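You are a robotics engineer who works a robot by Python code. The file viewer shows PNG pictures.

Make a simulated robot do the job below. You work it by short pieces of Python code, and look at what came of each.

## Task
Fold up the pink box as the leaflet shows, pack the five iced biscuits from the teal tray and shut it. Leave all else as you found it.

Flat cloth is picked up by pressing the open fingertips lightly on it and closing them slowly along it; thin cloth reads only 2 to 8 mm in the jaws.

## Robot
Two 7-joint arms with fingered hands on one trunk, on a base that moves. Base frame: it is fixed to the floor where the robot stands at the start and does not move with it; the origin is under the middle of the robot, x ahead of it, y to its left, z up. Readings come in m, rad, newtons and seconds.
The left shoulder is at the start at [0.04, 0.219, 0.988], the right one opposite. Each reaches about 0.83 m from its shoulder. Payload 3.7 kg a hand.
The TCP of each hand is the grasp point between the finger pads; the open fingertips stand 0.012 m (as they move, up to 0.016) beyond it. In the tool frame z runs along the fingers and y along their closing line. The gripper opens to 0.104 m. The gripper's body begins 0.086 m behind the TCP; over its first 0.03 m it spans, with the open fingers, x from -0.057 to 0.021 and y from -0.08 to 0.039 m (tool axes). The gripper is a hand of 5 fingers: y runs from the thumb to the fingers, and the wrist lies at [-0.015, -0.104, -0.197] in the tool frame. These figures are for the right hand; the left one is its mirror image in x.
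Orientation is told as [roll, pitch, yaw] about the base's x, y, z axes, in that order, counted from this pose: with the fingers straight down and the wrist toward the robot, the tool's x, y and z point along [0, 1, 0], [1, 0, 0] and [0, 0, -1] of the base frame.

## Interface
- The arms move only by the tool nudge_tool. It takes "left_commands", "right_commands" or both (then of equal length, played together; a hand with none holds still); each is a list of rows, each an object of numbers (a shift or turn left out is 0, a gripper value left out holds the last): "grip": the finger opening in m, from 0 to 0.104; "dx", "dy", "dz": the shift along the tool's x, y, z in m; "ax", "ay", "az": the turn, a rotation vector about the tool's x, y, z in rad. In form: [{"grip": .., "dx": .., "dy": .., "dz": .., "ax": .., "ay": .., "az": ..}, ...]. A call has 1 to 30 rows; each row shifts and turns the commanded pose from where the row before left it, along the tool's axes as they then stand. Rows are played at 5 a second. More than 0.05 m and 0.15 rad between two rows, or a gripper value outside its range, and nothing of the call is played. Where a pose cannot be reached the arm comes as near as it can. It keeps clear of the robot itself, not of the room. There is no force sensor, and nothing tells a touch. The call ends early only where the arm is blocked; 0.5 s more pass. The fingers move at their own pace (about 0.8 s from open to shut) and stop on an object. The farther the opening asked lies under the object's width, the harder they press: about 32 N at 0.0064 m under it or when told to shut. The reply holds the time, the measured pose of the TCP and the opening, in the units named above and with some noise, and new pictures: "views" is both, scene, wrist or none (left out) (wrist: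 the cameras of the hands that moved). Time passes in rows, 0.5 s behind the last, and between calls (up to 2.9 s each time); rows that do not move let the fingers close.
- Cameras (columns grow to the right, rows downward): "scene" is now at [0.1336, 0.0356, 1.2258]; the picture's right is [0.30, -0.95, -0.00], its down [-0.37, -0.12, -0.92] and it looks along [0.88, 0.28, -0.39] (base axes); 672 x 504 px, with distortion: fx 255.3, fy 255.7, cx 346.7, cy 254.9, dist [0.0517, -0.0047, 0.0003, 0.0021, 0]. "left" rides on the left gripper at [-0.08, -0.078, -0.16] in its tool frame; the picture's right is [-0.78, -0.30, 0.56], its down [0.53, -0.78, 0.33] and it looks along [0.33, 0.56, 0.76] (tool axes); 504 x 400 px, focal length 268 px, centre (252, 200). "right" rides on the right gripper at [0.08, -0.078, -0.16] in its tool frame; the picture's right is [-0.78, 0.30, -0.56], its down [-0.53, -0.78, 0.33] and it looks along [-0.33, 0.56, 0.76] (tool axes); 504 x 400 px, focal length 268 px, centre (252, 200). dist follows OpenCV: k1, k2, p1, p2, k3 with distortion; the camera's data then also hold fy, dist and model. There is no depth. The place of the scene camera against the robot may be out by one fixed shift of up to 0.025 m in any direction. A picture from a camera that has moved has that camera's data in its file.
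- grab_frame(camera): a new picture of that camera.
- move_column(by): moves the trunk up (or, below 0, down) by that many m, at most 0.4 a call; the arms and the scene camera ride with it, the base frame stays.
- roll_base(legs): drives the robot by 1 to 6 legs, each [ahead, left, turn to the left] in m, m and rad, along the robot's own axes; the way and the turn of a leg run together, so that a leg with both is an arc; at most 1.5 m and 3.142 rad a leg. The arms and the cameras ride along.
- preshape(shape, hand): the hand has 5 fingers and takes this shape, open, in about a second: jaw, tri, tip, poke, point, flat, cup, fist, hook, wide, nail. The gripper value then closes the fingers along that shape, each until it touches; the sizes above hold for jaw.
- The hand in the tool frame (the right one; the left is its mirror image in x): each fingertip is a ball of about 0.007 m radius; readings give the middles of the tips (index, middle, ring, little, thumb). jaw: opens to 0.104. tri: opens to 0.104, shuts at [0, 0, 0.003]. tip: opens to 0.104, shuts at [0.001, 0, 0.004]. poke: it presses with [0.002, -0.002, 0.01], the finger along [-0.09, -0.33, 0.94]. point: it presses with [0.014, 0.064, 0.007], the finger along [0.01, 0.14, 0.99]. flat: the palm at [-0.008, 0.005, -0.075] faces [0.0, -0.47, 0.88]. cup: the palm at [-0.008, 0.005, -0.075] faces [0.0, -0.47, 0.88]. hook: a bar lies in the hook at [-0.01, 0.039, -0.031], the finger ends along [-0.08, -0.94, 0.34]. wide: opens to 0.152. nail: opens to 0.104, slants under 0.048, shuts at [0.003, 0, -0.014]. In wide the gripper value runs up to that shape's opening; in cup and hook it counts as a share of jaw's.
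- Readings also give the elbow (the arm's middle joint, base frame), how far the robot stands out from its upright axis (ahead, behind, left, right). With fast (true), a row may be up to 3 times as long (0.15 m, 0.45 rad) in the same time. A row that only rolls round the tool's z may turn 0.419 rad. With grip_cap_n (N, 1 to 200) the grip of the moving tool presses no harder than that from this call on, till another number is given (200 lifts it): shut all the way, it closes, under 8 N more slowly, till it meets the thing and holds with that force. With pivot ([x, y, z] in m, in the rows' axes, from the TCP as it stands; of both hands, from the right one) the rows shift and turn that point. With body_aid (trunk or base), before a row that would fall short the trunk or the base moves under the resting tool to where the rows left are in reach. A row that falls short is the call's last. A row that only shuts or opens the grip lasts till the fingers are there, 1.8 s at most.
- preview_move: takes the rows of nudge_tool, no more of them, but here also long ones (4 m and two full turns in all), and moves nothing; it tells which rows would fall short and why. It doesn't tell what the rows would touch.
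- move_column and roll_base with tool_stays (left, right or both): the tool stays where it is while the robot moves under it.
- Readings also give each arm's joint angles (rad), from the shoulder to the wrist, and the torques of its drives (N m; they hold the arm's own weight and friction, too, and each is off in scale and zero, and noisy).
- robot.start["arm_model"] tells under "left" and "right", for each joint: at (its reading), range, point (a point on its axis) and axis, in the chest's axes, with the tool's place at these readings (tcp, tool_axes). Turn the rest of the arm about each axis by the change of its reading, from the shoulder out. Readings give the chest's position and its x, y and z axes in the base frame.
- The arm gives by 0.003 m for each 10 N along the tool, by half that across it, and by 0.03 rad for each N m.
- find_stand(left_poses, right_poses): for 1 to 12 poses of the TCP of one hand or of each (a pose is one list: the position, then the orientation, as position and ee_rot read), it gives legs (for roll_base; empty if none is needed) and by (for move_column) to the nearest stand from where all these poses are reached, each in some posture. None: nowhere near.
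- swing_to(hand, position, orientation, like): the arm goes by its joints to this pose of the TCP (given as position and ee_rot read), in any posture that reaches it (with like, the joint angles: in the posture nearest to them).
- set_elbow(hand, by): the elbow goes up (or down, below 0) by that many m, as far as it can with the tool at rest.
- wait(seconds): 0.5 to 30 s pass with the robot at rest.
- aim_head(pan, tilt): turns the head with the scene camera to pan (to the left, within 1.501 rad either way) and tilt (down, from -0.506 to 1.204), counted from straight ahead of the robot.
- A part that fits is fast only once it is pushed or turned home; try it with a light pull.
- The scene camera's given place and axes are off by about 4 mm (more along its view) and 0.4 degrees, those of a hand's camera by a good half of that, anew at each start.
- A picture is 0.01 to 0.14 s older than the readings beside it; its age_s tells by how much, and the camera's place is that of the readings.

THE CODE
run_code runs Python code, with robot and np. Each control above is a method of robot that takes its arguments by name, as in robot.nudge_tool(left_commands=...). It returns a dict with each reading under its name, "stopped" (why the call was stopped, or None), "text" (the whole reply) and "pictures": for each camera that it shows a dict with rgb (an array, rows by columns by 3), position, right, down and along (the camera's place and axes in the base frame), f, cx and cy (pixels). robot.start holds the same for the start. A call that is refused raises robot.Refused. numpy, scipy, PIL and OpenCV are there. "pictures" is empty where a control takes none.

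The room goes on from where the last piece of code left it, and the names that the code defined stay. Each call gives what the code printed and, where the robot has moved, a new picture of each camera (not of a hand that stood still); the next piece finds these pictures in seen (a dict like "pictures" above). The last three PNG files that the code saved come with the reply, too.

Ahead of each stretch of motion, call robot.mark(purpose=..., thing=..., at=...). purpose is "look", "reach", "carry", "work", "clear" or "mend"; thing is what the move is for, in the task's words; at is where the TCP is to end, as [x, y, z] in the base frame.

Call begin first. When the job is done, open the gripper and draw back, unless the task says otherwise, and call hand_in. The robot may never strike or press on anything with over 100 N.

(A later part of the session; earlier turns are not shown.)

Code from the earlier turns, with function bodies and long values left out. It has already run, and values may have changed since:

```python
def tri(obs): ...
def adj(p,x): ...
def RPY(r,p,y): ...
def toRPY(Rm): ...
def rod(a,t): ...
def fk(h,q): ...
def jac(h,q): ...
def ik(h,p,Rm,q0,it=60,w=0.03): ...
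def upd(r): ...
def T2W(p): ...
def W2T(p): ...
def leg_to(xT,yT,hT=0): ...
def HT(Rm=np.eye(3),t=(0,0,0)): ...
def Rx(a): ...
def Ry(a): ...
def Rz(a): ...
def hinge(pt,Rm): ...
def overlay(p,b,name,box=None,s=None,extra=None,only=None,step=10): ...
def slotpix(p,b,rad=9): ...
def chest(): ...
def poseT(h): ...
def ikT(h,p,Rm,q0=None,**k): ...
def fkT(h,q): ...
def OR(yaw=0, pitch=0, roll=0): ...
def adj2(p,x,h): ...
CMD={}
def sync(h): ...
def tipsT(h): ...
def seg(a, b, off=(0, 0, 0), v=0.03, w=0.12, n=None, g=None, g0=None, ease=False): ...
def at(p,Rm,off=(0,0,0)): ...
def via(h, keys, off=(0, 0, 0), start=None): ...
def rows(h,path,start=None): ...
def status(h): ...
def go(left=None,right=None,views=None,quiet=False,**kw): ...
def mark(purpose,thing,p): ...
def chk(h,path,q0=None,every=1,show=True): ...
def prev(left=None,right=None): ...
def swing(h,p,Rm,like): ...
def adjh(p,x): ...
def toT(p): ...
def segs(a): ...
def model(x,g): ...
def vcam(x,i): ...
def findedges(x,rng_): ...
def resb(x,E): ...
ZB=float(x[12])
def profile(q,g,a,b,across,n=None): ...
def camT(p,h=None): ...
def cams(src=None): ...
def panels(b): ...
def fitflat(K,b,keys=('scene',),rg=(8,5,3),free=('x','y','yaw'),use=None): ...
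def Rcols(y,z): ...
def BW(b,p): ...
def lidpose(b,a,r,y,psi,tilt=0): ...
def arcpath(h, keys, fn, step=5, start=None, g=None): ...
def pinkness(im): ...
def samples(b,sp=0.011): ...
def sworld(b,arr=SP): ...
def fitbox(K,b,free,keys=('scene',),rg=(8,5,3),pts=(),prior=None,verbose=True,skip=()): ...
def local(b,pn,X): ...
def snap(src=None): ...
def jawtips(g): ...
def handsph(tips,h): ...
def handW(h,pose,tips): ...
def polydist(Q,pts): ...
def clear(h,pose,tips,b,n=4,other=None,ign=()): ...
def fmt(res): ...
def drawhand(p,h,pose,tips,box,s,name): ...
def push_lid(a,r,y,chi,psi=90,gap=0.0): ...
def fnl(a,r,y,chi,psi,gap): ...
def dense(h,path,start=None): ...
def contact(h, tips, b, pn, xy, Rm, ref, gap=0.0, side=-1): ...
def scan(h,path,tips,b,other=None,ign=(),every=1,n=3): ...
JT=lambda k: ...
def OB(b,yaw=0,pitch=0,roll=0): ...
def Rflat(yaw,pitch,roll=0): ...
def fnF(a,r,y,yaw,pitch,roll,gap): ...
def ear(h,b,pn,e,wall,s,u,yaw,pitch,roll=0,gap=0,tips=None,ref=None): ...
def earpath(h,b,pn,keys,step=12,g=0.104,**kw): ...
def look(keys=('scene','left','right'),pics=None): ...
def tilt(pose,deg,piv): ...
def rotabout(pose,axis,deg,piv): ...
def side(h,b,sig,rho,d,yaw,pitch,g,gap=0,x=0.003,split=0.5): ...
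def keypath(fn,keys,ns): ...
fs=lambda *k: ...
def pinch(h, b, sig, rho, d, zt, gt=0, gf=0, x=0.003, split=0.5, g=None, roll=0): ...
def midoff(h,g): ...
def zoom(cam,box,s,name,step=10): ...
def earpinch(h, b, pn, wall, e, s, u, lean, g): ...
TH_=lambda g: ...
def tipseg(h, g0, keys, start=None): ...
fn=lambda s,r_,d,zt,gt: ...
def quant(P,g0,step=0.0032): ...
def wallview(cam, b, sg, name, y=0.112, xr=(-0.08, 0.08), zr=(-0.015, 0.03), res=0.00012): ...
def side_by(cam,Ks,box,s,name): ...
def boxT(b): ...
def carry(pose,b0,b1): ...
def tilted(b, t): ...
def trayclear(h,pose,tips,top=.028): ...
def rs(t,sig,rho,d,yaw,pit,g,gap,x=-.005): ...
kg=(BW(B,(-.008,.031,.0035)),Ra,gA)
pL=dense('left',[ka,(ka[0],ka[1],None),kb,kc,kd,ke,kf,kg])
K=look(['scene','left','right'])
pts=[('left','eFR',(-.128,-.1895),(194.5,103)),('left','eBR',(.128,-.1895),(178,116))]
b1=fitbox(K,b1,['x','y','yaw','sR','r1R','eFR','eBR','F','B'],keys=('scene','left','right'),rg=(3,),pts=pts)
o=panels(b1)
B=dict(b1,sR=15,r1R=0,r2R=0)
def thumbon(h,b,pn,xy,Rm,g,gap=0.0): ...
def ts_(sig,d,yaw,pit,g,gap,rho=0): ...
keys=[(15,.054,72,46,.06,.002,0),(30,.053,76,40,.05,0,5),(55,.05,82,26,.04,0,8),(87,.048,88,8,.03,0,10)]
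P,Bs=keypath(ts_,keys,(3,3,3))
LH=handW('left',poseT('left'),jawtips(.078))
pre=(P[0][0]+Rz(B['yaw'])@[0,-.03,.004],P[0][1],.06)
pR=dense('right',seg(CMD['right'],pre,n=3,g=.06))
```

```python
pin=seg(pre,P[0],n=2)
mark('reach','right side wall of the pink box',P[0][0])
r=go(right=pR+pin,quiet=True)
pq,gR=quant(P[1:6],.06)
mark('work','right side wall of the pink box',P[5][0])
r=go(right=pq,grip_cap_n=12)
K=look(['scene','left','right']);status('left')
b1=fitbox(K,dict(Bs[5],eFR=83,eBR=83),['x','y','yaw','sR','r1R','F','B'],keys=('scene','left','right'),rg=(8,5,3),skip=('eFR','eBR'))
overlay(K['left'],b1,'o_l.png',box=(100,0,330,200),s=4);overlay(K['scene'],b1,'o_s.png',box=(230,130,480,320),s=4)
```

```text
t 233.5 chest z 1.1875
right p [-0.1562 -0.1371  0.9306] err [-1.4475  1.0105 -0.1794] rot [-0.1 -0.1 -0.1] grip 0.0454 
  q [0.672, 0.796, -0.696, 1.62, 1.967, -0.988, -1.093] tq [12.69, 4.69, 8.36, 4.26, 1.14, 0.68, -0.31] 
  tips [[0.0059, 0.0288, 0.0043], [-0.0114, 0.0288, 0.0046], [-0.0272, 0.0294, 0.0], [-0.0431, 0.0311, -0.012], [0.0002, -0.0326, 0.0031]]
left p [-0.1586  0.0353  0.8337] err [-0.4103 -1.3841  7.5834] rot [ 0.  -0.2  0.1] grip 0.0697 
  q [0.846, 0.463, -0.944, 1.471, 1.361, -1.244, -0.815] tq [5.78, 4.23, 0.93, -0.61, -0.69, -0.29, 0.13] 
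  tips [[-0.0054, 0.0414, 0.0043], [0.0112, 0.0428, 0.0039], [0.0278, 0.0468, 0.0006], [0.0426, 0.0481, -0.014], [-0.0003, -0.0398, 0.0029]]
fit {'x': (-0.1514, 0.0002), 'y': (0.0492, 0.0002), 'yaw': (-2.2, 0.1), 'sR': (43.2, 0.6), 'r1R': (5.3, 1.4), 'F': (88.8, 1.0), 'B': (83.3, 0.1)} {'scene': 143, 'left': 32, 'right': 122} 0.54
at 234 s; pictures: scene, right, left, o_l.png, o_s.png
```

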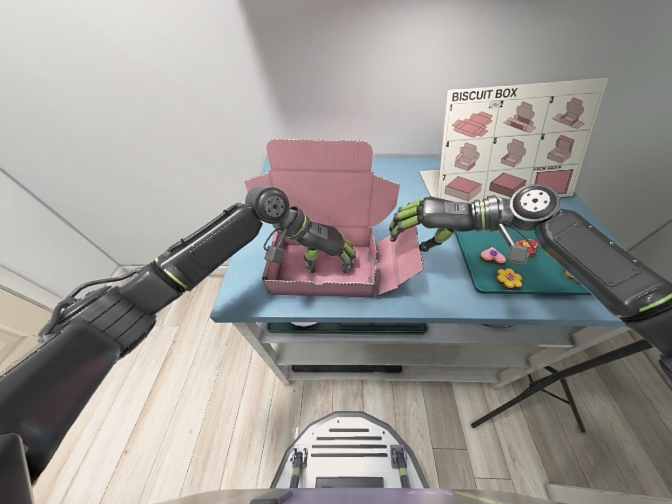

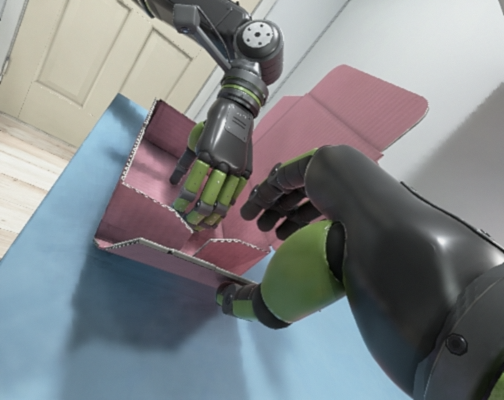

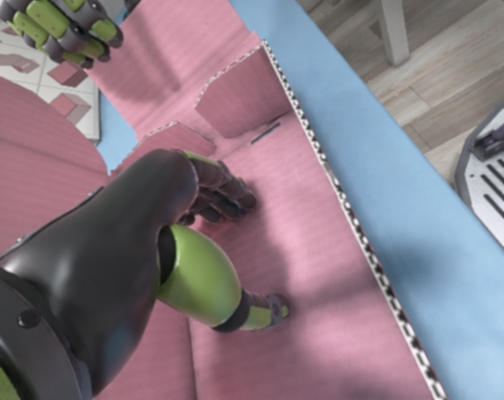

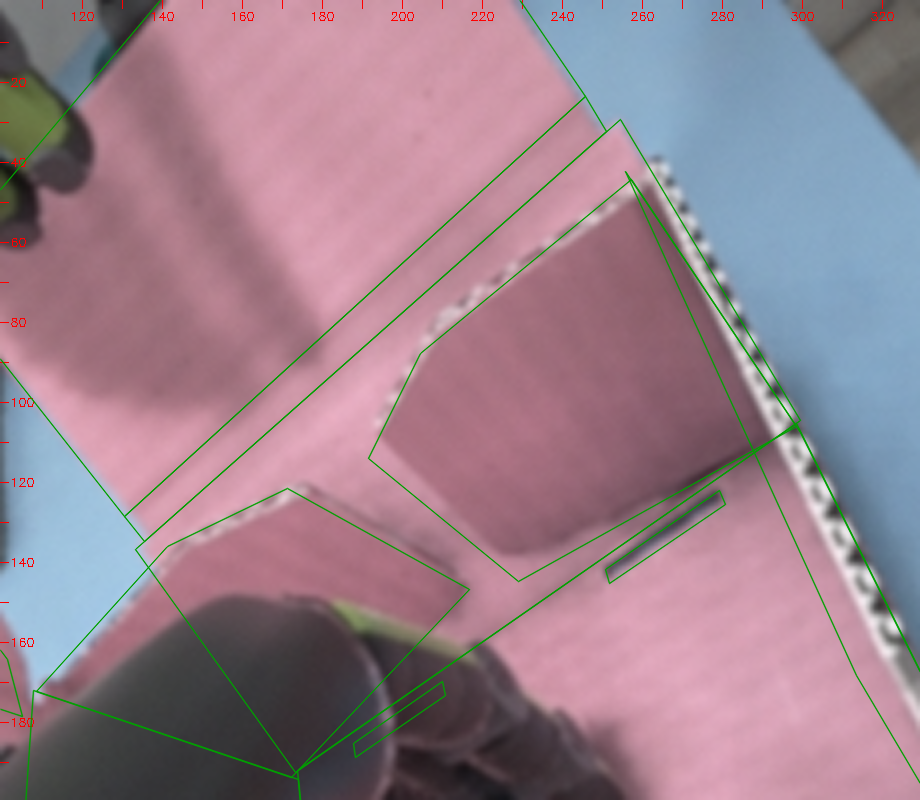

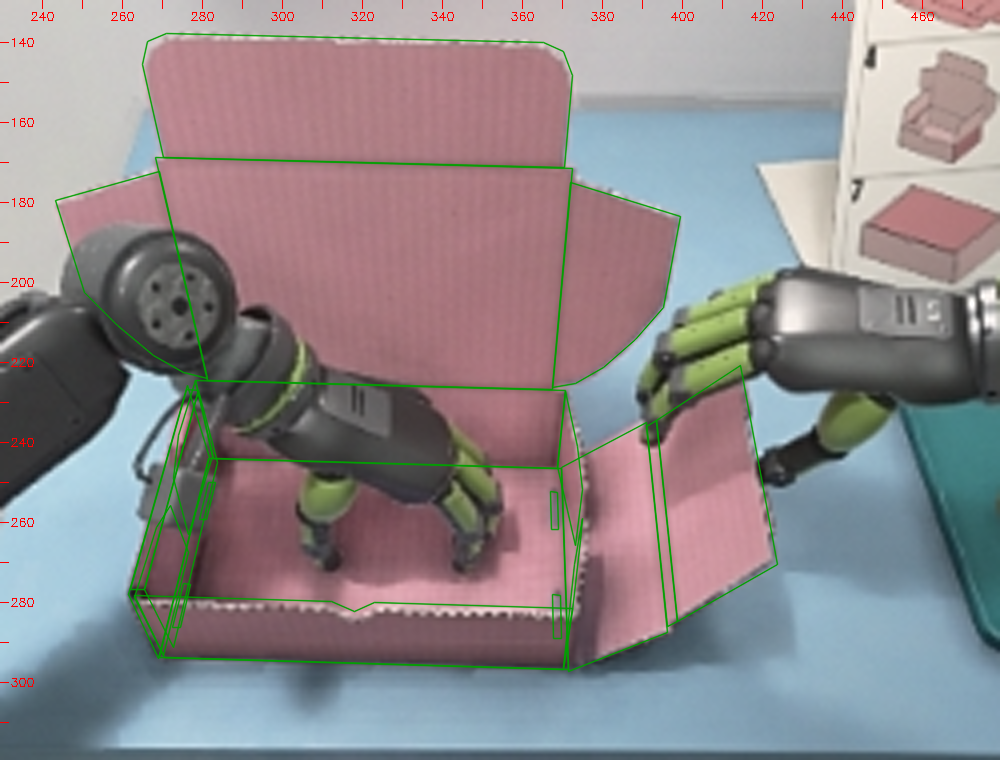

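```python
keys=[(46,.051,80,31,.043,0,7),(65,.05,84,21,.04,0,8),(87,.048,88,8,.04,0,12)]
P,Bs=keypath(ts_,keys,(3,3))
pq=[(p[0],p[1],None) for p in P[1:]]
P2=[ts_(*k[:4],gR,*k[5:])[0] for k in [np.array(keys[0])+(np.array(keys[1])-keys[0])*t for t in (1/3,2/3,1)]+[np.array(keys[1])+(np.array(keys[2])-keys[1])*t for t in (1/3,2/3,1)]]
LH=handW('left',poseT('left'),jawtips(.07));print(gR,fmt(clear('right',P2[-1],jawtips(gR),Bs[-1],3,LH,ign=(('thumb|tip4','.R'),))))
mark('work','right side wall of the pink box',P2[-1][0])
r=go(right=[(p[0],p[1],None) for p in P2])
K=look(['scene','left','right']);status('left')
b1=fitbox(K,dict(Bs[-1],eFR=88,eBR=88,B=84,F=84),['x','y','yaw','sR','r1R','F','B'],keys=('scene','left','right'),rg=(6,4,3),skip=('eFR','eBR'))
overlay(K['left'],b1,'o_l.png',box=(100,0,330,200),s=4);overlay(K['scene'],b1,'o_s.png',box=(230,130,480,320),s=4)
```

```text
0.043333333333333335 palm/lid 27  palm/tuck 27  palm/dR 29
t 235.2 chest z 1.1872
right p [-0.1544 -0.0469  0.9545] err [ 0.0452  1.2414 -0.251 ] rot [-0.2  0.   0. ] grip 0.0433 
  q [1.087, 0.539, -1.018, 1.59, 1.602, -1.203, -0.646] tq [16.66, 0.48, 8.41, 3.27, 0.62, 0.8, -0.29] 
  tips [[0.0059, 0.0288, 0.0043], [-0.0114, 0.0288, 0.0046], [-0.0272, 0.0294, 0.0], [-0.0431, 0.0311, -0.012], [0.0, -0.029, 0.0029]]
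left p [-0.1578  0.035   0.8353] err [ 0.3423 -1.6732  9.1834] rot [ 0.  -0.2  0.1] grip 0.0744 
  q [0.848, 0.461, -0.944, 1.473, 1.36, -1.246, -0.812] tq [5.98, 5.26, 0.8, -0.78, -0.91, -0.56, 0.11] 
  tips [[-0.0061, 0.0427, 0.0053], [0.0106, 0.0463, 0.0039], [0.0278, 0.0468, 0.0006], [0.0426, 0.0481, -0.014], [0.0009, -0.0409, 0.0046]]
fit {'x': (-0.1517, 0.0002), 'y': (0.0477, 0.0003), 'yaw': (-1.9, 0.1), 'sR': (88.1, 0.4), 'r1R': (21.9, 5.3), 'F': (86.3, 0.3), 'B': (83.6, 0.2)} {'scene': 150, 'left': 21, 'right': 98} 0.62
at 235 s; pictures: scene, right, left, o_l.png, o_s.png
```

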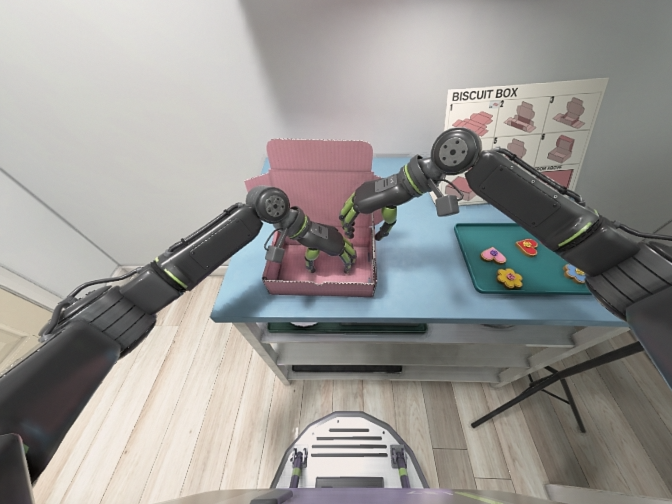

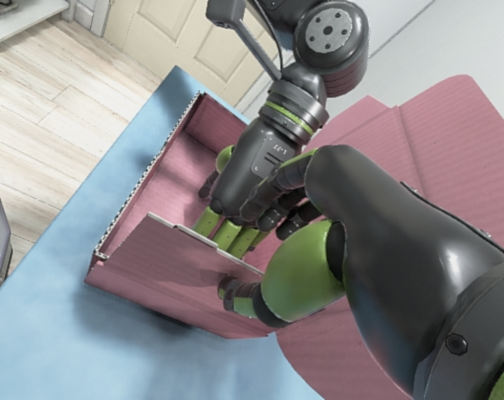

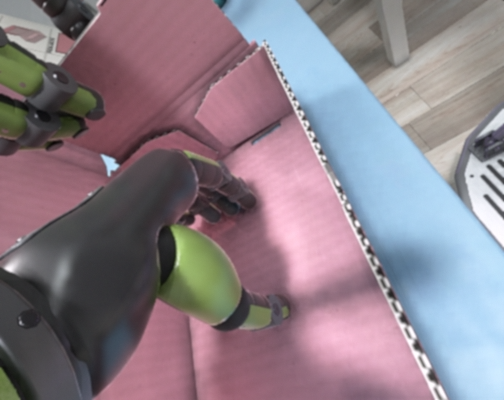

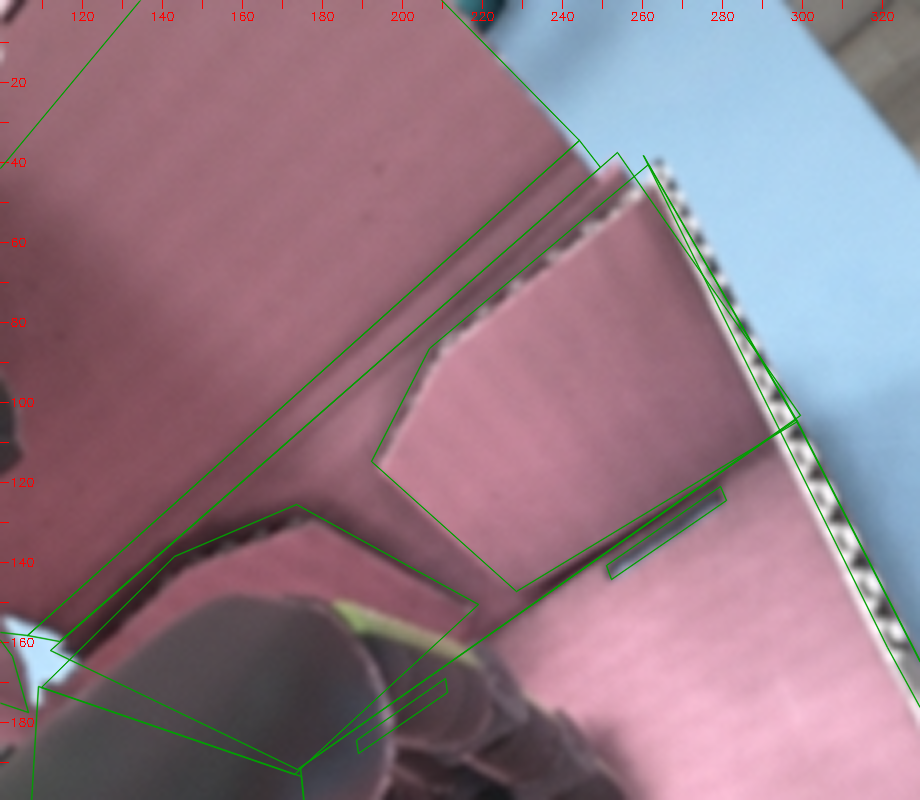

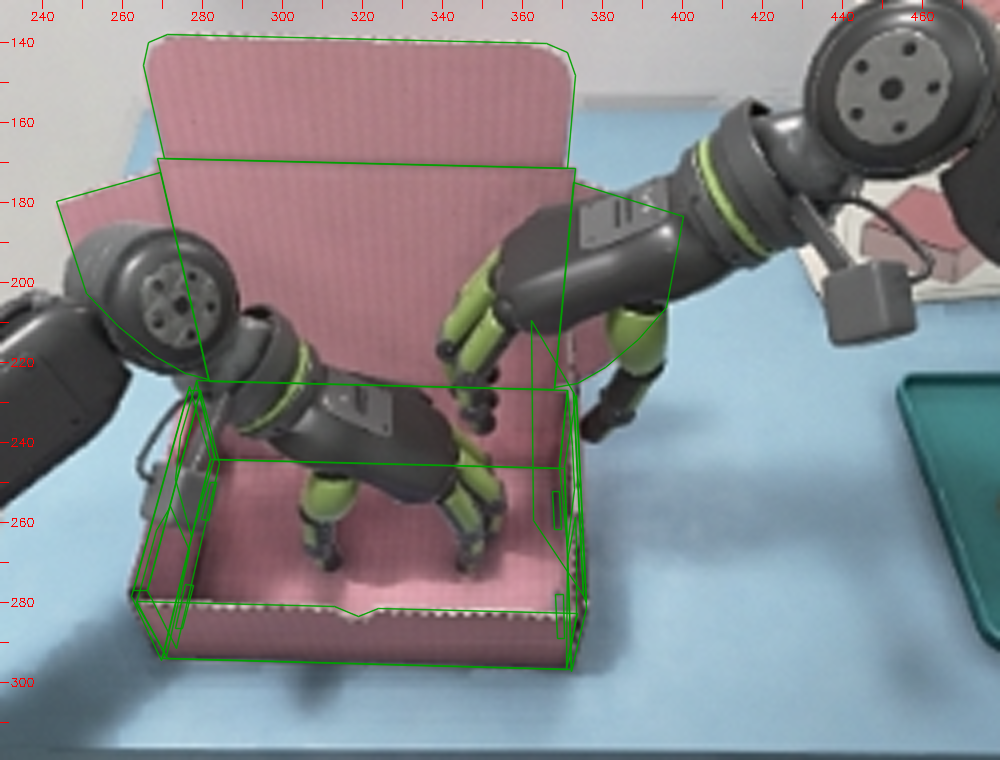

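```python
B=dict(b1,r1R=3,r2R=3,sR=87,F=85.5)
wallview('right',B,1,'o_r.png',zr=(-.012,.02))
c=CMD['right']
pR=dense('right',via('right',[(BW(B,(-.004,-.135,.14)),OB(B,88,14),dict(n=2)),(BW(B,(-.008,-.20,.15)),OB(B,85,24),dict(n=2)),(BW(B,(-.015,-.262,.125)),OB(B,83,30),dict(n=2,g=.05))]))
cl=CMD['left'];Ra=cl[1]
k1=(cl[0]+[0,0,.018],Ra,.078);k2=(BW(B,(-.008,.034,.02)),Ra,None);k3=(BW(B,(-.008,.036,.0035)),Ra,None)
pL=[(cl[0],cl[1],None)]*3+dense('left',[k1,k2,k3])
for k,sg in zip(pR,(75,62,55,55,55,55)):print(fmt(clear('right',k,jawtips(.045),dict(B,sR=sg),3)))
mark('reach','right side wall of the pink box',pR[-1][0])
r=go(left=pL,right=pR,grip_cap_n=12)
K=look(['scene','left','right'])
for s0 in (45,55,65):
    b1=fitbox(K,dict(B,sR=s0,r1R=1,r2R=1,eFR=83,eBR=83),['x','y','yaw','sR','B'],keys=('scene','left','right'),rg=(8,5,3),skip=('eFR','eBR'))
overlay(K['scene'],b1,'o_s.png',box=(230,130,480,320),s=4)
```

```text
thumb/iR -8  tip4/iR -5  palm/dR 43
thumb/iR 7  tip4/iR 8  tip3/dR 46
tip4/iR 4  thumb/iR 13  tip3/dR 49
tip4/iR 25  thumb/iR 35  tip1/iR 37
tip0/iR 20  tip1/iR 20  tip2/iR 24
tip0/iR 33  tip1/iR 35  tip2/iR 39
t 237.7 chest z 1.1864
left p [-0.159   0.0831  0.8342] err [-0.5292 -0.8888  8.0834] rot [-0.6 -0.6 -0. ] grip 0.0743 
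  q [0.808, 0.565, -0.892, 1.496, 1.429, -1.258, -0.909] tq [6.0, 4.68, 0.87, -0.17, -1.03, -0.17, 0.23] 
  tips [[-0.0064, 0.0465, 0.0025], [0.011, 0.0456, 0.0033], [0.0278, 0.0468, 0.0006], [0.0426, 0.0481, -0.014], [0.0003, -0.0483, 0.0015]]
right p [-0.176  -0.2124  0.9484] err [-0.5165  1.1549  0.7834] rot [-0.  -0.   0.1] grip 0.049 
  q [0.642, 0.949, -0.618, 1.583, 2.15, -1.155, -1.241] tq [11.72, 5.65, 8.57, 3.17, 1.03, 0.42, -0.27] 
  tips [[0.0049, 0.0326, 0.0046], [-0.0107, 0.0322, 0.004], [-0.0275, 0.0331, 0.0002], [-0.0428, 0.0335, -0.0122], [-0.0001, -0.0335, 0.0035]]
fit {'x': (-0.1518, 0.0001), 'y': (0.0488, 0.0002), 'yaw': (-2.1, 0.1), 'sR': (38.6, 0.3), 'B': (83.2, 0.1)} {'scene': 151, 'left': 73, 'right': 130} 0.58
fit {'x': (-0.1519, 0.0001), 'y': (0.0489, 0.0002), 'yaw': (-2.1, 0.1), 'sR': (38.7, 0.3), 'B': (83.2, 0.1)} {'scene': 152, 'left': 77, 'right': 129} 0.58
fit {'x': (-0.1519, 0.0001), 'y': (0.0495, 0.0002), 'yaw': (-2.4, 0.1), 'sR': (69.2, 1.4), 'B': (83.2, 0.1)} {'scene': 122, 'left': 61, 'right': 121} 0.52
at 238 s; pictures: scene, right, left, o_r.png, o_s.png
```

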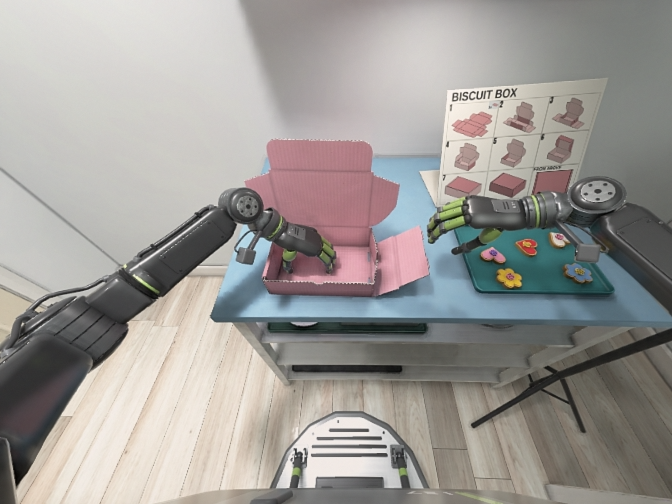

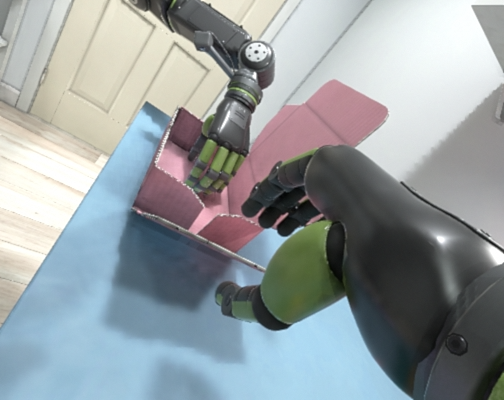

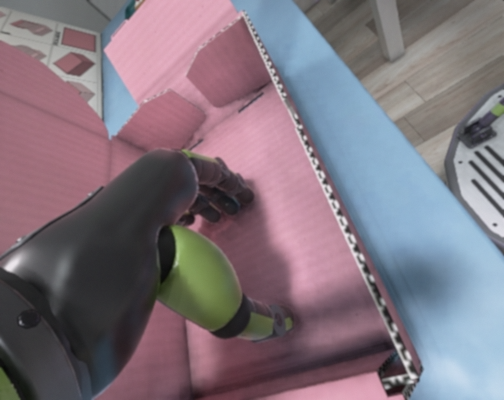

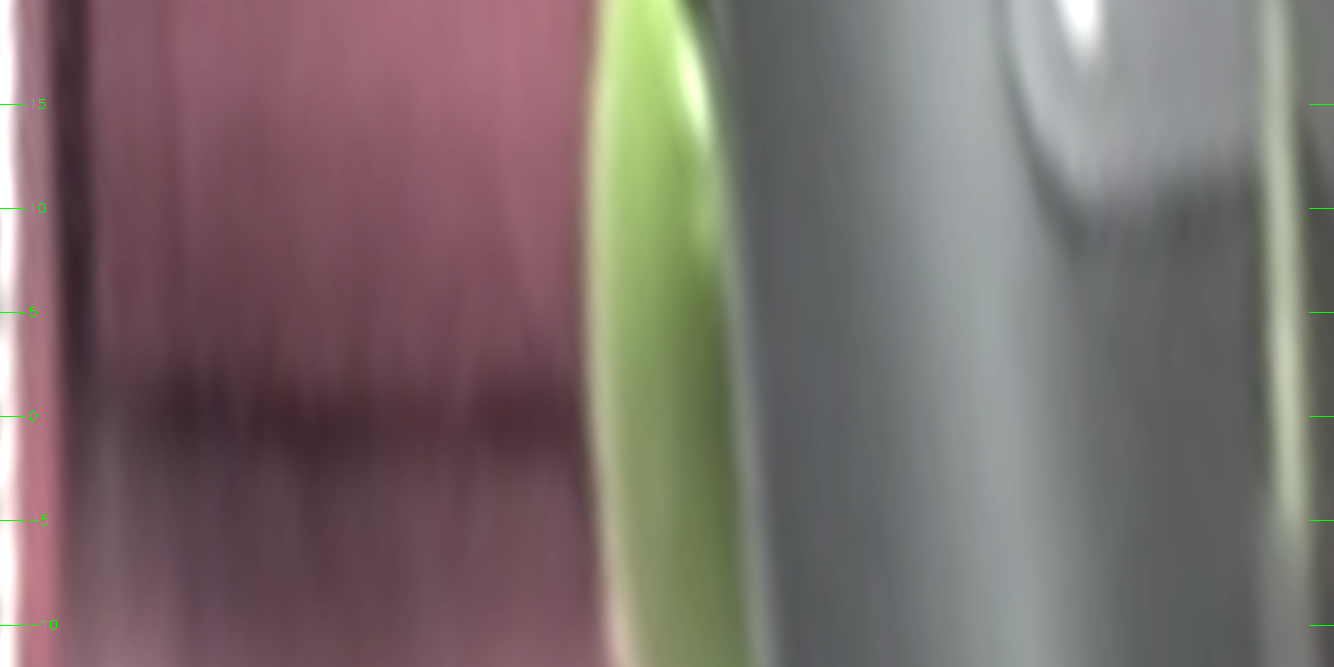

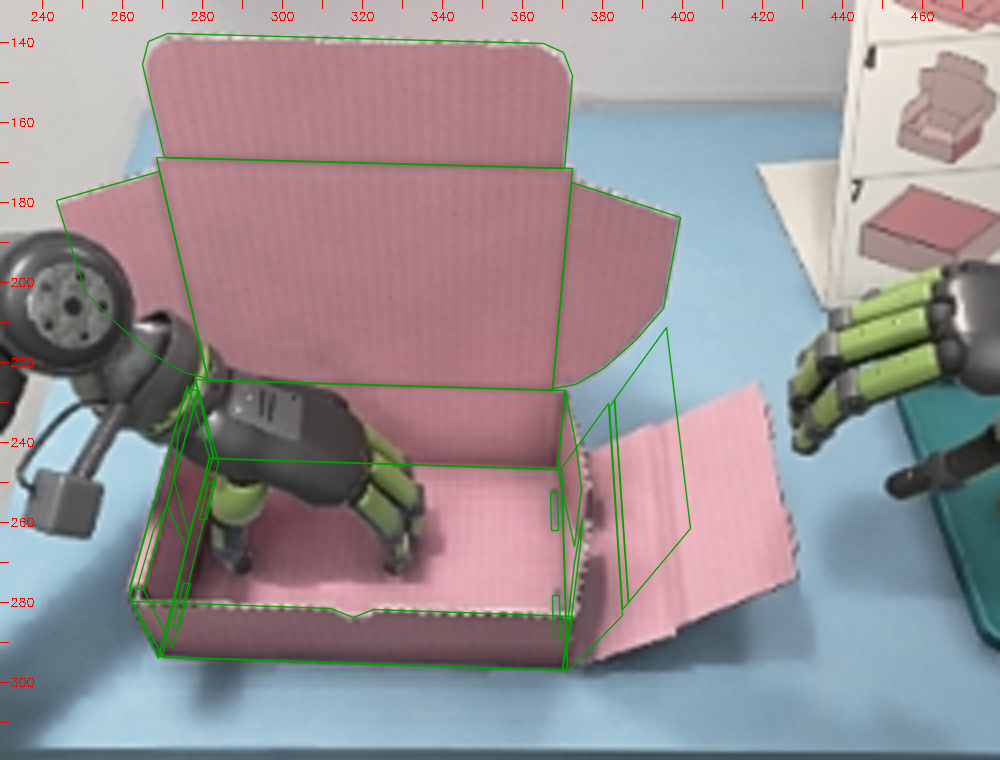

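```python
B=fitbox(K,dict(B,sR=39,r1R=1,r2R=1,eFR=83,eBR=83),['x','y','yaw','sR','B'],keys=('scene','left','right'),rg=(4,3),skip=('eFR','eBR'))
def rs2(sig,rho,d,yaw,pit,g,gap): return side('right',B,sig,rho,d,yaw,pit,g,gap,x=-.002)
keys=[(40,0,.044,78,42,.05,.004),(62,3,.044,84,30,.05,0),(87,6,.046,90,20,.05,0),(88,35,.047,90,22,.05,0),(88,68,.046,90,28,.05,0)]
P,Bs=keypath(rs2,keys,(2,3,3,3))
LH=handW('left',poseT('left'),jawtips(.078))
for p,bb in zip(P,Bs):
    tp=jawtips(.05);s,lab=handW('right',p,tp)
    print(local(B,'base',p[0]+p[1]@tp[1]).round(3),'low %.3f tray %.3f'%((s[:,2]-s[:,3]).min()-ZB,trayclear('right',p,tp)),fmt(clear('right',p,tp,bb,4,LH)))
pre=(P[0][0]+Rz(B['yaw'])@[0,-.028,.006],P[0][1]);mid=(pre[0]+[0,-.002,.028],OB(B,80,38))
pR=dense('right',[mid,pre]+seg(pre,P[0],n=2))
for k in pR:print(fmt(clear('right',k,jawtips(.05),B,2)),'tray %.3f'%trayclear('right',k,jawtips(.05)))
q=chk('right',pR+P,every=4)
```

```text
fit {'x': (-0.1518, 0.0001), 'y': (0.0487, 0.0002), 'yaw': (-2.1, 0.1), 'sR': (38.7, 0.3), 'B': (83.2, 0.1)} {'scene': 154, 'left': 77, 'right': 128} 0.59
[[-0.002 -0.233  0.053]] low 0.003 tray 0.029 f1/iR 4  tip4/table 4  f0/iR 8  f2/iR 12
[[-0.002 -0.215  0.079]] low 0.034 tray 0.062 f1/iR 2  f0/iR 6  f2/iR 10  tip0/iR 15
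[[-0.002 -0.191  0.1  ]] low 0.061 tray 0.101 f1/iR 0  f0/iR 4  f2/iR 5  tip0/iR 8
[[-0.002 -0.173  0.111]] low 0.075 tray 0.125 f1/iR 0  f0/iR 4  f2/iR 5  tip0/iR 6
[[-0.002 -0.153  0.119]] low 0.087 tray 0.149 f1/iR 0  tip0/iR 5  f0/iR 5  f2/iR 5
[[-0.002 -0.132  0.123]] low 0.095 tray 0.171 f1/iR 0  tip1/iR 2  tip0/iR 3  tip2/iR 3
[[-0.002 -0.12   0.123]] low 0.094 tray 0.179 tip1/iR 0  tip0/iR 0  f1/iR 1  tip2/iR 1
[[-0.002 -0.111  0.123]] low 0.093 tray 0.185 tip1/iR 0  tip0/iR 0  tip2/iR 2  f1/iR 3
[[-0.002 -0.102  0.12 ]] low 0.090 tray 0.187 tip1/iR 0  tip0/iR 0  tip2/iR 3  f1/iR 6
[[-0.002 -0.093  0.115]] low 0.083 tray 0.177 tip1/iR 0  tip0/iR 0  tip2/iR 3  f1/iR 8
[[-0.002 -0.086  0.109]] low 0.075 tray 0.165 tip1/iR 0  tip0/iR 0  tip2/iR 4  f1/iR 10
[[-0.002 -0.08   0.102]] low 0.065 tray 0.151 tip1/iR 0  tip0/iR 0  tip2/iR 4  tip4/sR 7
tip0/iR 18  tip1/iR 19 tray 0.070
tip0/iR 21  tip1/iR 24 tray 0.038
tip4/table 10  f1/iR 29 tray 0.011
tip4/table 7  f1/iR 16 tray 0.018
f1/iR 3  tip4/table 4 tray 0.029
0 [-0.178 -0.225  0.919] [ 0.5   0.9  -0.5   1.51  2.16 -1.18 -1.35] err 0.000 0.00 mg 0.70 [-0.49 -0.48  1.02]
4 [-0.18  -0.207  0.857] [ 0.29  0.62 -0.21  1.39  2.01 -1.27 -1.49] err 0.000 0.00 mg 0.73 [-0.51 -0.42  0.94]
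8 [-0.174 -0.153  0.923] [ 0.56  0.65 -0.41  1.6   1.77 -1.32 -1.08] err 0.000 0.00 mg 0.69 [-0.45 -0.42  0.98]
12 [-0.17  -0.093  0.937] [ 0.74  0.57 -0.62  1.6   1.68 -1.29 -0.94] err 0.000 0.00 mg 0.72 [-0.41 -0.4   1.  ]
16 [-0.169 -0.061  0.913] [ 0.67  0.51 -0.62  1.54  1.72 -1.2  -1.05] err 0.000 0.00 mg 0.81 [-0.41 -0.38  0.98]
at 238 s; pictures: none, as the robot has not moved
```

```python
keys=[(40,0,.051,78,38,.042,.003),(62,3,.046,84,30,.05,0),(87,6,.046,90,20,.05,0),(88,35,.047,90,22,.05,0),(88,68,.046,90,28,.05,0)]
P,Bs=keypath(rs2,keys,(2,3,3,3))
s,lab=handW('right',P[0],jawtips(.042));print('low %.3f'%((s[:,2]-s[:,3]).min()-ZB),local(B,'iR',P[0][0]+P[0][1]@jawtips(.042)[1]).round(3))
pre=(P[0][0]+Rz(B['yaw'])@[0,-.024,.006],P[0][1]);mid=(pre[0]+[0,-.002,.028],OB(B,80,36),.042)
pR=dense('right',[mid,pre]+seg(pre,P[0],n=2))
low=(s[:,2]-s[:,3]).min()-ZB
print([round(trayclear('right',k,jawtips(.042)),3) for k in pR])
assert low>0.009
mark('reach','right side wall of the pink box',P[0][0])
r=go(right=pR,quiet=True)
pq,gR=quant(P[1:],.042)
mark('work','right side wall of the pink box',P[-1][0])
r=go(right=pq)
K=look(['scene','left','right']);status('left')
b1=fitbox(K,dict(Bs[-1],eFR=92,eBR=92),['x','y','yaw','sR','r1R','F','B'],keys=('scene','left','right'),rg=(6,4,3),skip=('eFR','eBR'))
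overlay(K['left'],b1,'o_l.png',box=(80,0,310,200),s=4);overlay(K['right'],b1,'o_r.png',box=(110,80,360,330),s=4)
print(local(b1,'iR',tipsT('right')).round(4));print(local(b1,'sR',tipsT('right')[4]).round(4))
```

```text
low 0.018 [[-0.002 -0.247 -0.028]]
[np.float64(0.078), np.float64(0.053), np.float64(0.029), np.float64(0.032), np.float64(0.038)]
t 242.6 chest z 1.1867
right p [-0.1688 -0.0607  0.913 ] err [ 0.082  -0.0254  0.0762] rot [-0.1  0.1  0.1] grip 0.0509 
  q [0.789, 0.623, -0.859, 1.548, 1.902, -1.037, -1.096] tq [13.9, 1.53, 6.99, 3.71, 0.67, 0.55, -0.35] 
  tips [[0.0063, 0.0335, 0.0042], [-0.0112, 0.0318, 0.004], [-0.0273, 0.033, -0.0001], [-0.0431, 0.0355, -0.0117], [0.0, -0.0325, 0.0027]]
left p [-0.1603  0.0838  0.8341] err [-1.7922 -0.1645  7.9834] rot [-0.6 -0.6  0.1] grip 0.0786 
  q [0.81, 0.565, -0.892, 1.496, 1.428, -1.26, -0.908] tq [6.11, 4.37, 0.54, -0.87, -1.04, 0.21, 0.24] 
  tips [[-0.0051, 0.0461, 0.0039], [0.0111, 0.0459, 0.0039], [0.0278, 0.0468, 0.0006], [0.0426, 0.0481, -0.014], [-0.0002, -0.0478, 0.003]]
fit {'x': (-0.1512, 0.0001), 'y': (0.0485, 0.0002), 'yaw': (-2.2, 0.1), 'sR': (88.6, 0.3), 'r1R': (44.0, 2.4), 'F': (86.4, 0.7), 'B': (83.3, 0.1)} {'scene': 142, 'left': 77, 'right': 123} 0.64
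[[-0.0199 -0.2403 -0.0182]
 [-0.0023 -0.2387 -0.0179]
 [ 0.0138 -0.2388 -0.0221]
 [ 0.0296 -0.2384 -0.034 ]
 [-0.0134 -0.176  -0.0031]]
[[-0.0134 -0.1932 -0.0155]]
at 243 s; pictures: scene, right, left, o_l.png, o_r.png
```

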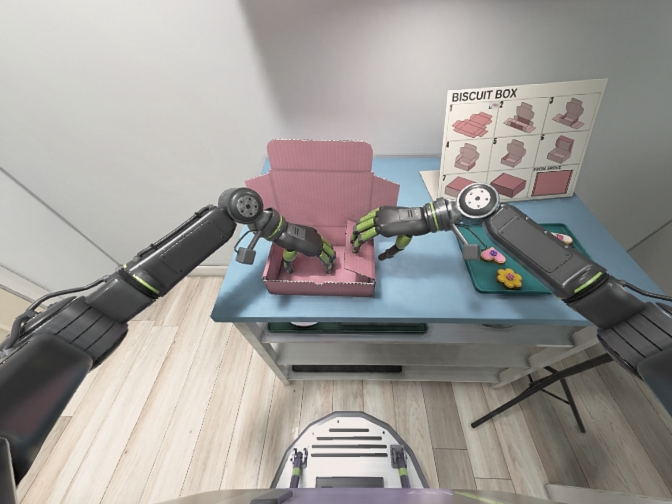

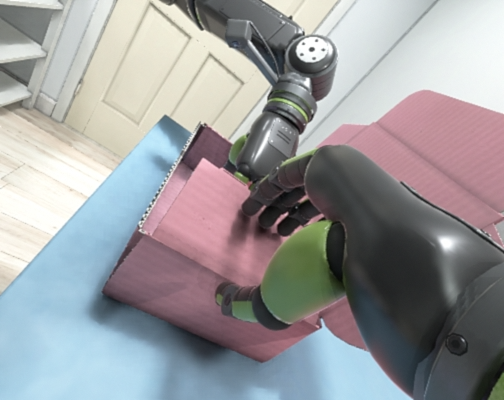

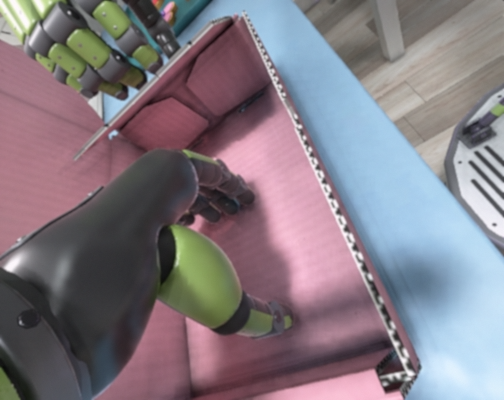

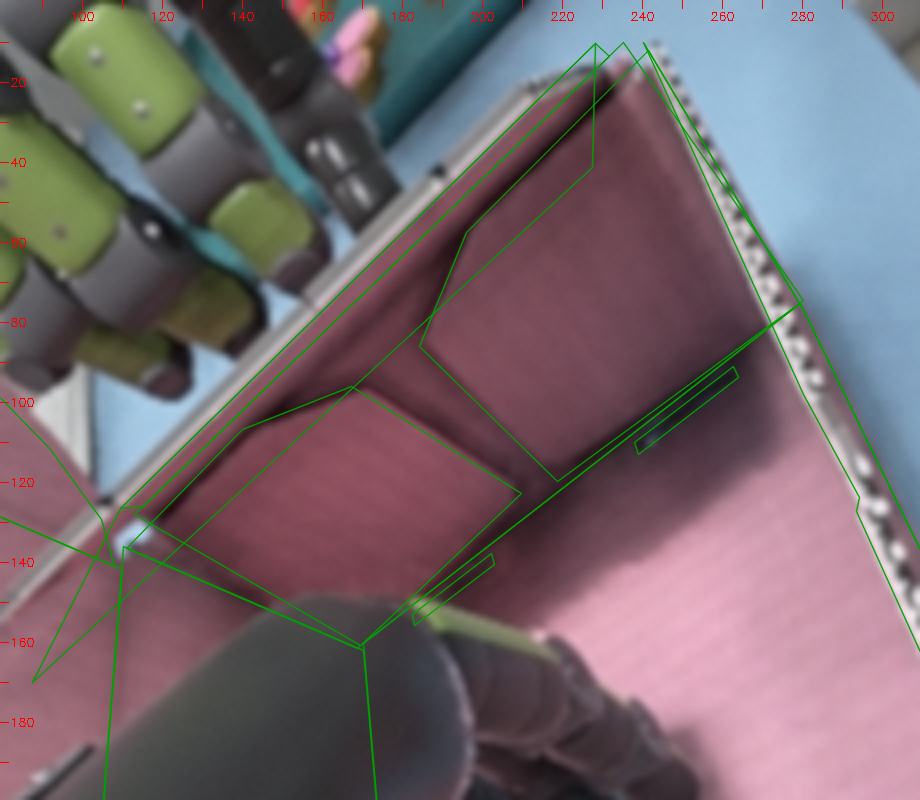

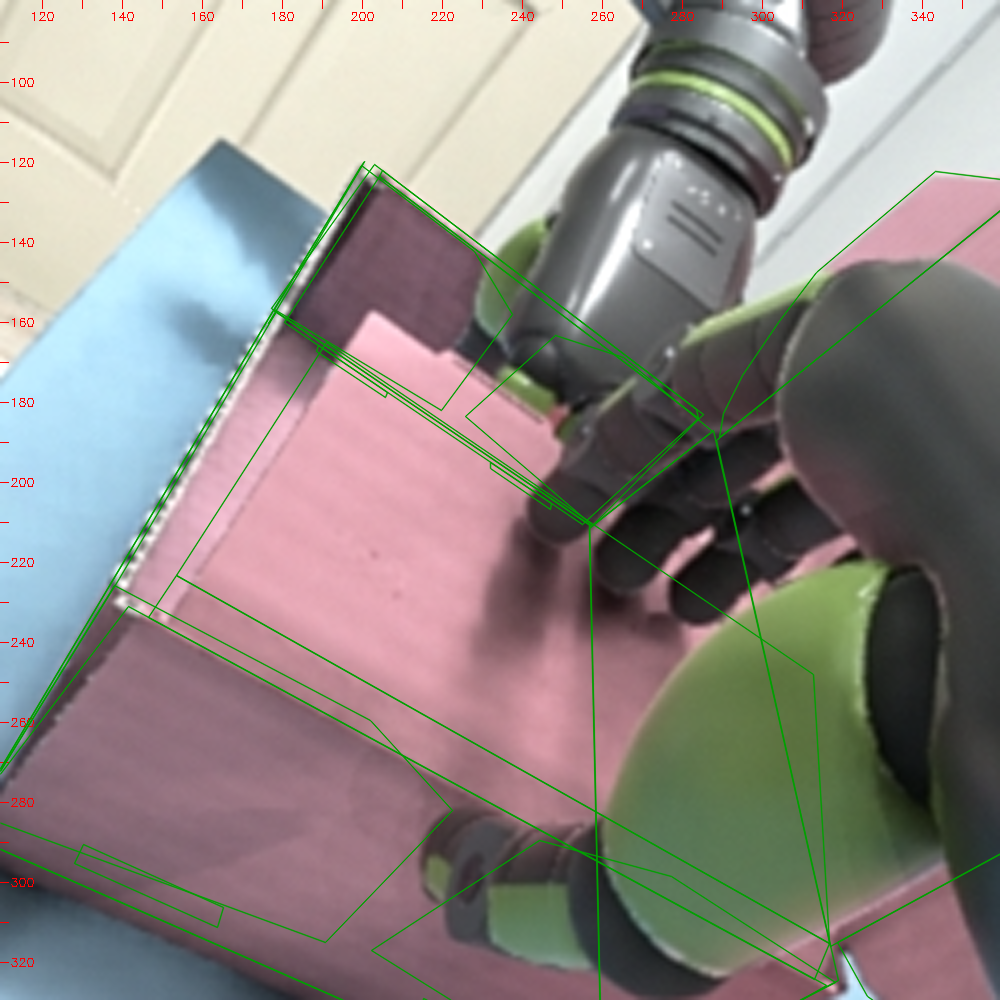

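```python
B=dict(b1,r1R=33,r2R=33,F=85.5)
fnR=lambda s,r_,d,zt,gt:(lambda o:(o[0],o[1]))(pinch('right',B,s,r_,d,zt,gt=gt,gf=0.0,x=.000))
keys=[(88.5,70,.045,.066,.007),(88.5,90,.044,.054,.005),(89,110,.043,.046,.003),(89.5,132,.043,.039,.003)]
P,Bs=keypath(fnR,keys,(2,3,3))
print([(p[0].round(4),round(p[2],4)) for p in P[:2]],CMD['right'][0].round(4))
pq,gR=quant(P[1:],gR)
mark('work','right inner wall of the pink box',P[-1][0])
r=go(right=pq,grip_cap_n=12);print(gR)
K=look(['scene','left','right']);status('left')
overlay(K['left'],Bs[-1],'o_l.png',box=(80,0,310,200),s=4);overlay(K['right'],Bs[-1],'o_r.png',box=(110,80,360,330),s=4)
print(local(B,'base',tipsT('right')).round(4))
```

```text
[(array([-0.1663, -0.0601,  0.9079]), np.float64(0.0522)), (array([-0.1662, -0.0577,  0.9012]), np.float64(0.0536))] [-0.1689 -0.0607  0.9129]
t 244.8 chest z 1.1884
right p [-0.1655 -0.0539  0.8716] err [0.6491 1.348  1.474 ] rot [-0.3 -0.3 -0.2] grip 0.0423 
  q [0.915, 0.574, -1.051, 1.532, 1.653, -1.049, -0.892] tq [13.62, 0.93, 6.55, 2.79, 0.19, 0.49, -0.35] 
  tips [[0.0053, 0.0278, 0.0028], [-0.011, 0.0287, 0.0038], [-0.0274, 0.0253, 0.0001], [-0.0424, 0.0273, -0.0119], [0.0001, -0.0253, 0.0018]]
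0.04421415346896702
left p [-0.1603  0.0839  0.834 ] err [-1.7683 -0.0675  7.8834] rot [-0.6 -0.6  0.1] grip 0.0776 
  q [0.808, 0.565, -0.892, 1.494, 1.428, -1.258, -0.909] tq [6.63, 4.01, 0.71, -0.78, -1.07, -0.02, 0.15] 
  tips [[-0.0051, 0.0461, 0.0039], [0.0111, 0.0459, 0.0039], [0.0278, 0.0468, 0.0006], [0.0426, 0.0481, -0.014], [-0.0002, -0.0478, 0.003]]
[[-0.0156 -0.0751  0.052 ]
 [ 0.0007 -0.074   0.0513]
 [ 0.017  -0.0782  0.0543]
 [ 0.032  -0.0788  0.0665]
 [-0.0105 -0.1272  0.042 ]]
at 245 s; pictures: scene, right, o_l.png, o_r.png
```

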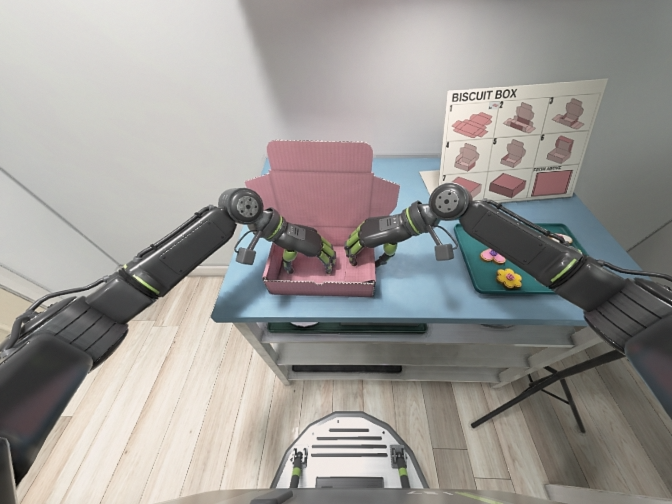

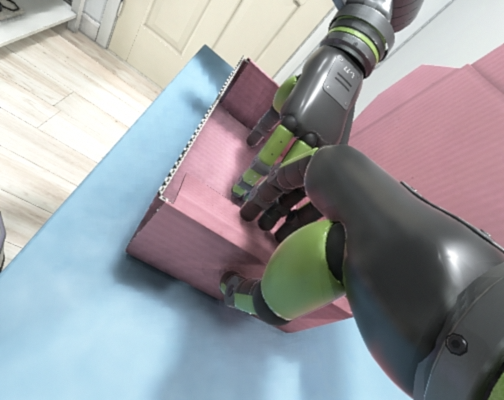

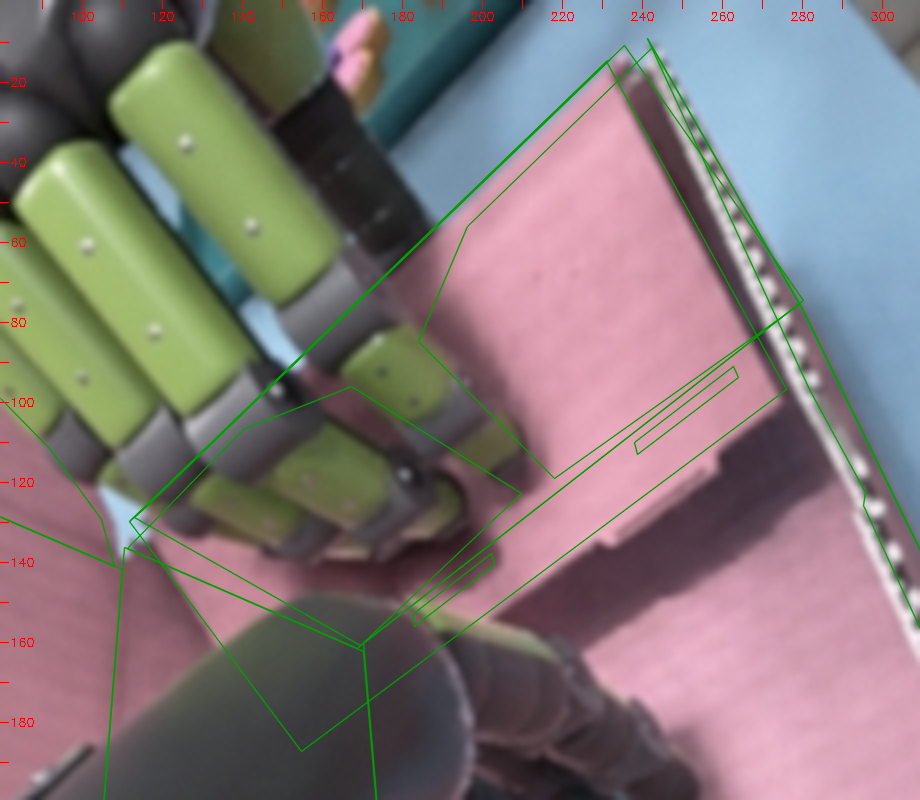

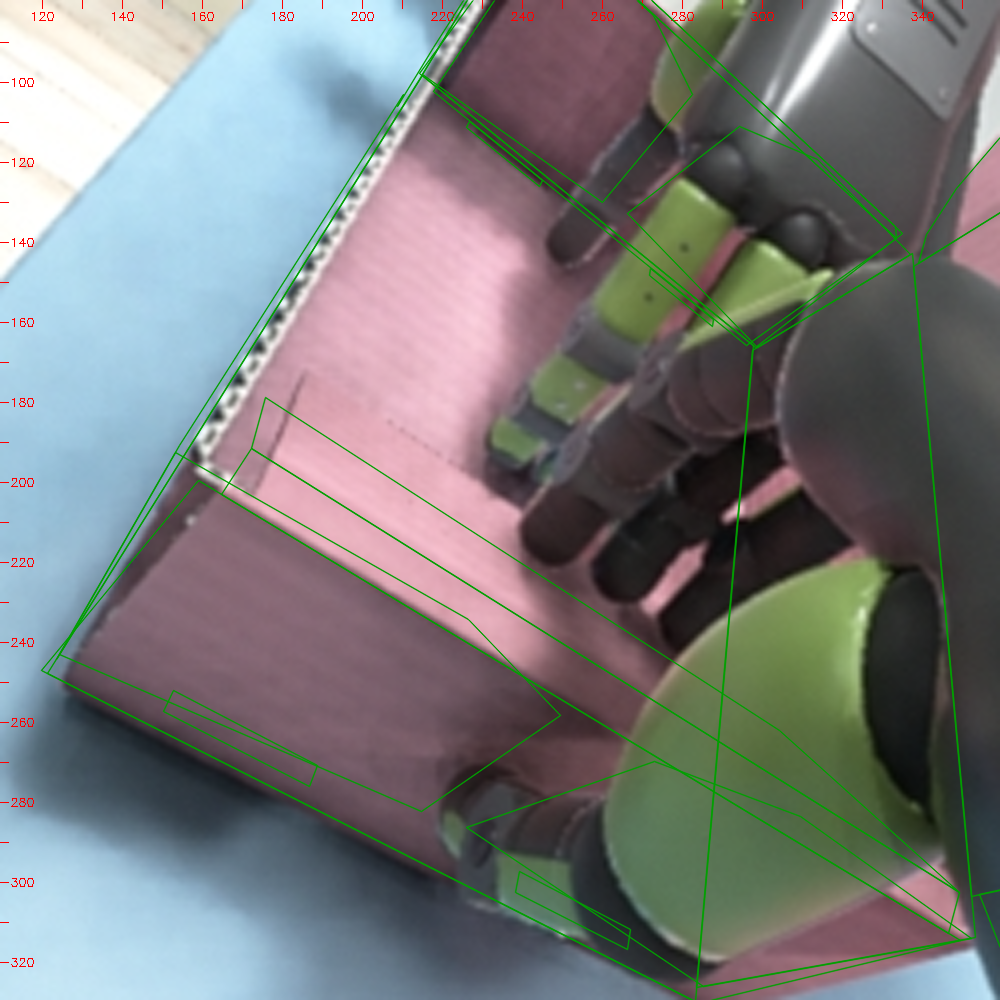

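```python
import inspect
print(B); print(gR); status('left'); status('right')
```

```text
{'x': -0.1512402166566902, 'y': 0.048458943879483456, 'yaw': -2.1525698520366756, 'z': 0.8226166454026508, 'F': 85.5, 'B': 83.3305614562474, 'lid': 1, 'tuck': 0, 'dL': 0, 'dR': 0, 'eFL': 90, 'eFR': 92, 'eBL': 90, 'eBR': 92, 'sL': 90, 'sR': 88.59237246424456, 'r1L': 90, 'r2L': 90, 'r1R': 33, 'r2R': 33, 'pitch': 0, 'roll': 0}
0.04421415346896702
left p [-0.1603  0.0839  0.834 ] err [-1.7683 -0.0675  7.8834] rot [-0.6 -0.6  0.1] grip 0.0776 
  q [0.808, 0.565, -0.892, 1.494, 1.428, -1.258, -0.909] tq [6.63, 4.01, 0.71, -0.78, -1.07, -0.02, 0.15] 
  tips [[-0.0051, 0.0461, 0.0039], [0.0111, 0.0459, 0.0039], [0.0278, 0.0468, 0.0006], [0.0426, 0.0481, -0.014], [-0.0002, -0.0478, 0.003]]
right p [-0.1655 -0.0539  0.8716] err [0.6491 1.348  1.474 ] rot [-0.3 -0.3 -0.2] grip 0.0423 
  q [0.915, 0.574, -1.051, 1.532, 1.653, -1.049, -0.892] tq [13.62, 0.93, 6.55, 2.79, 0.19, 0.49, -0.35] 
  tips [[0.0053, 0.0278, 0.0028], [-0.011, 0.0287, 0.0038], [-0.0274, 0.0253, 0.0001], [-0.0424, 0.0273, -0.0119], [0.0001, -0.0253, 0.0018]]
at 245 s; pictures: none, as the robot has not moved
```

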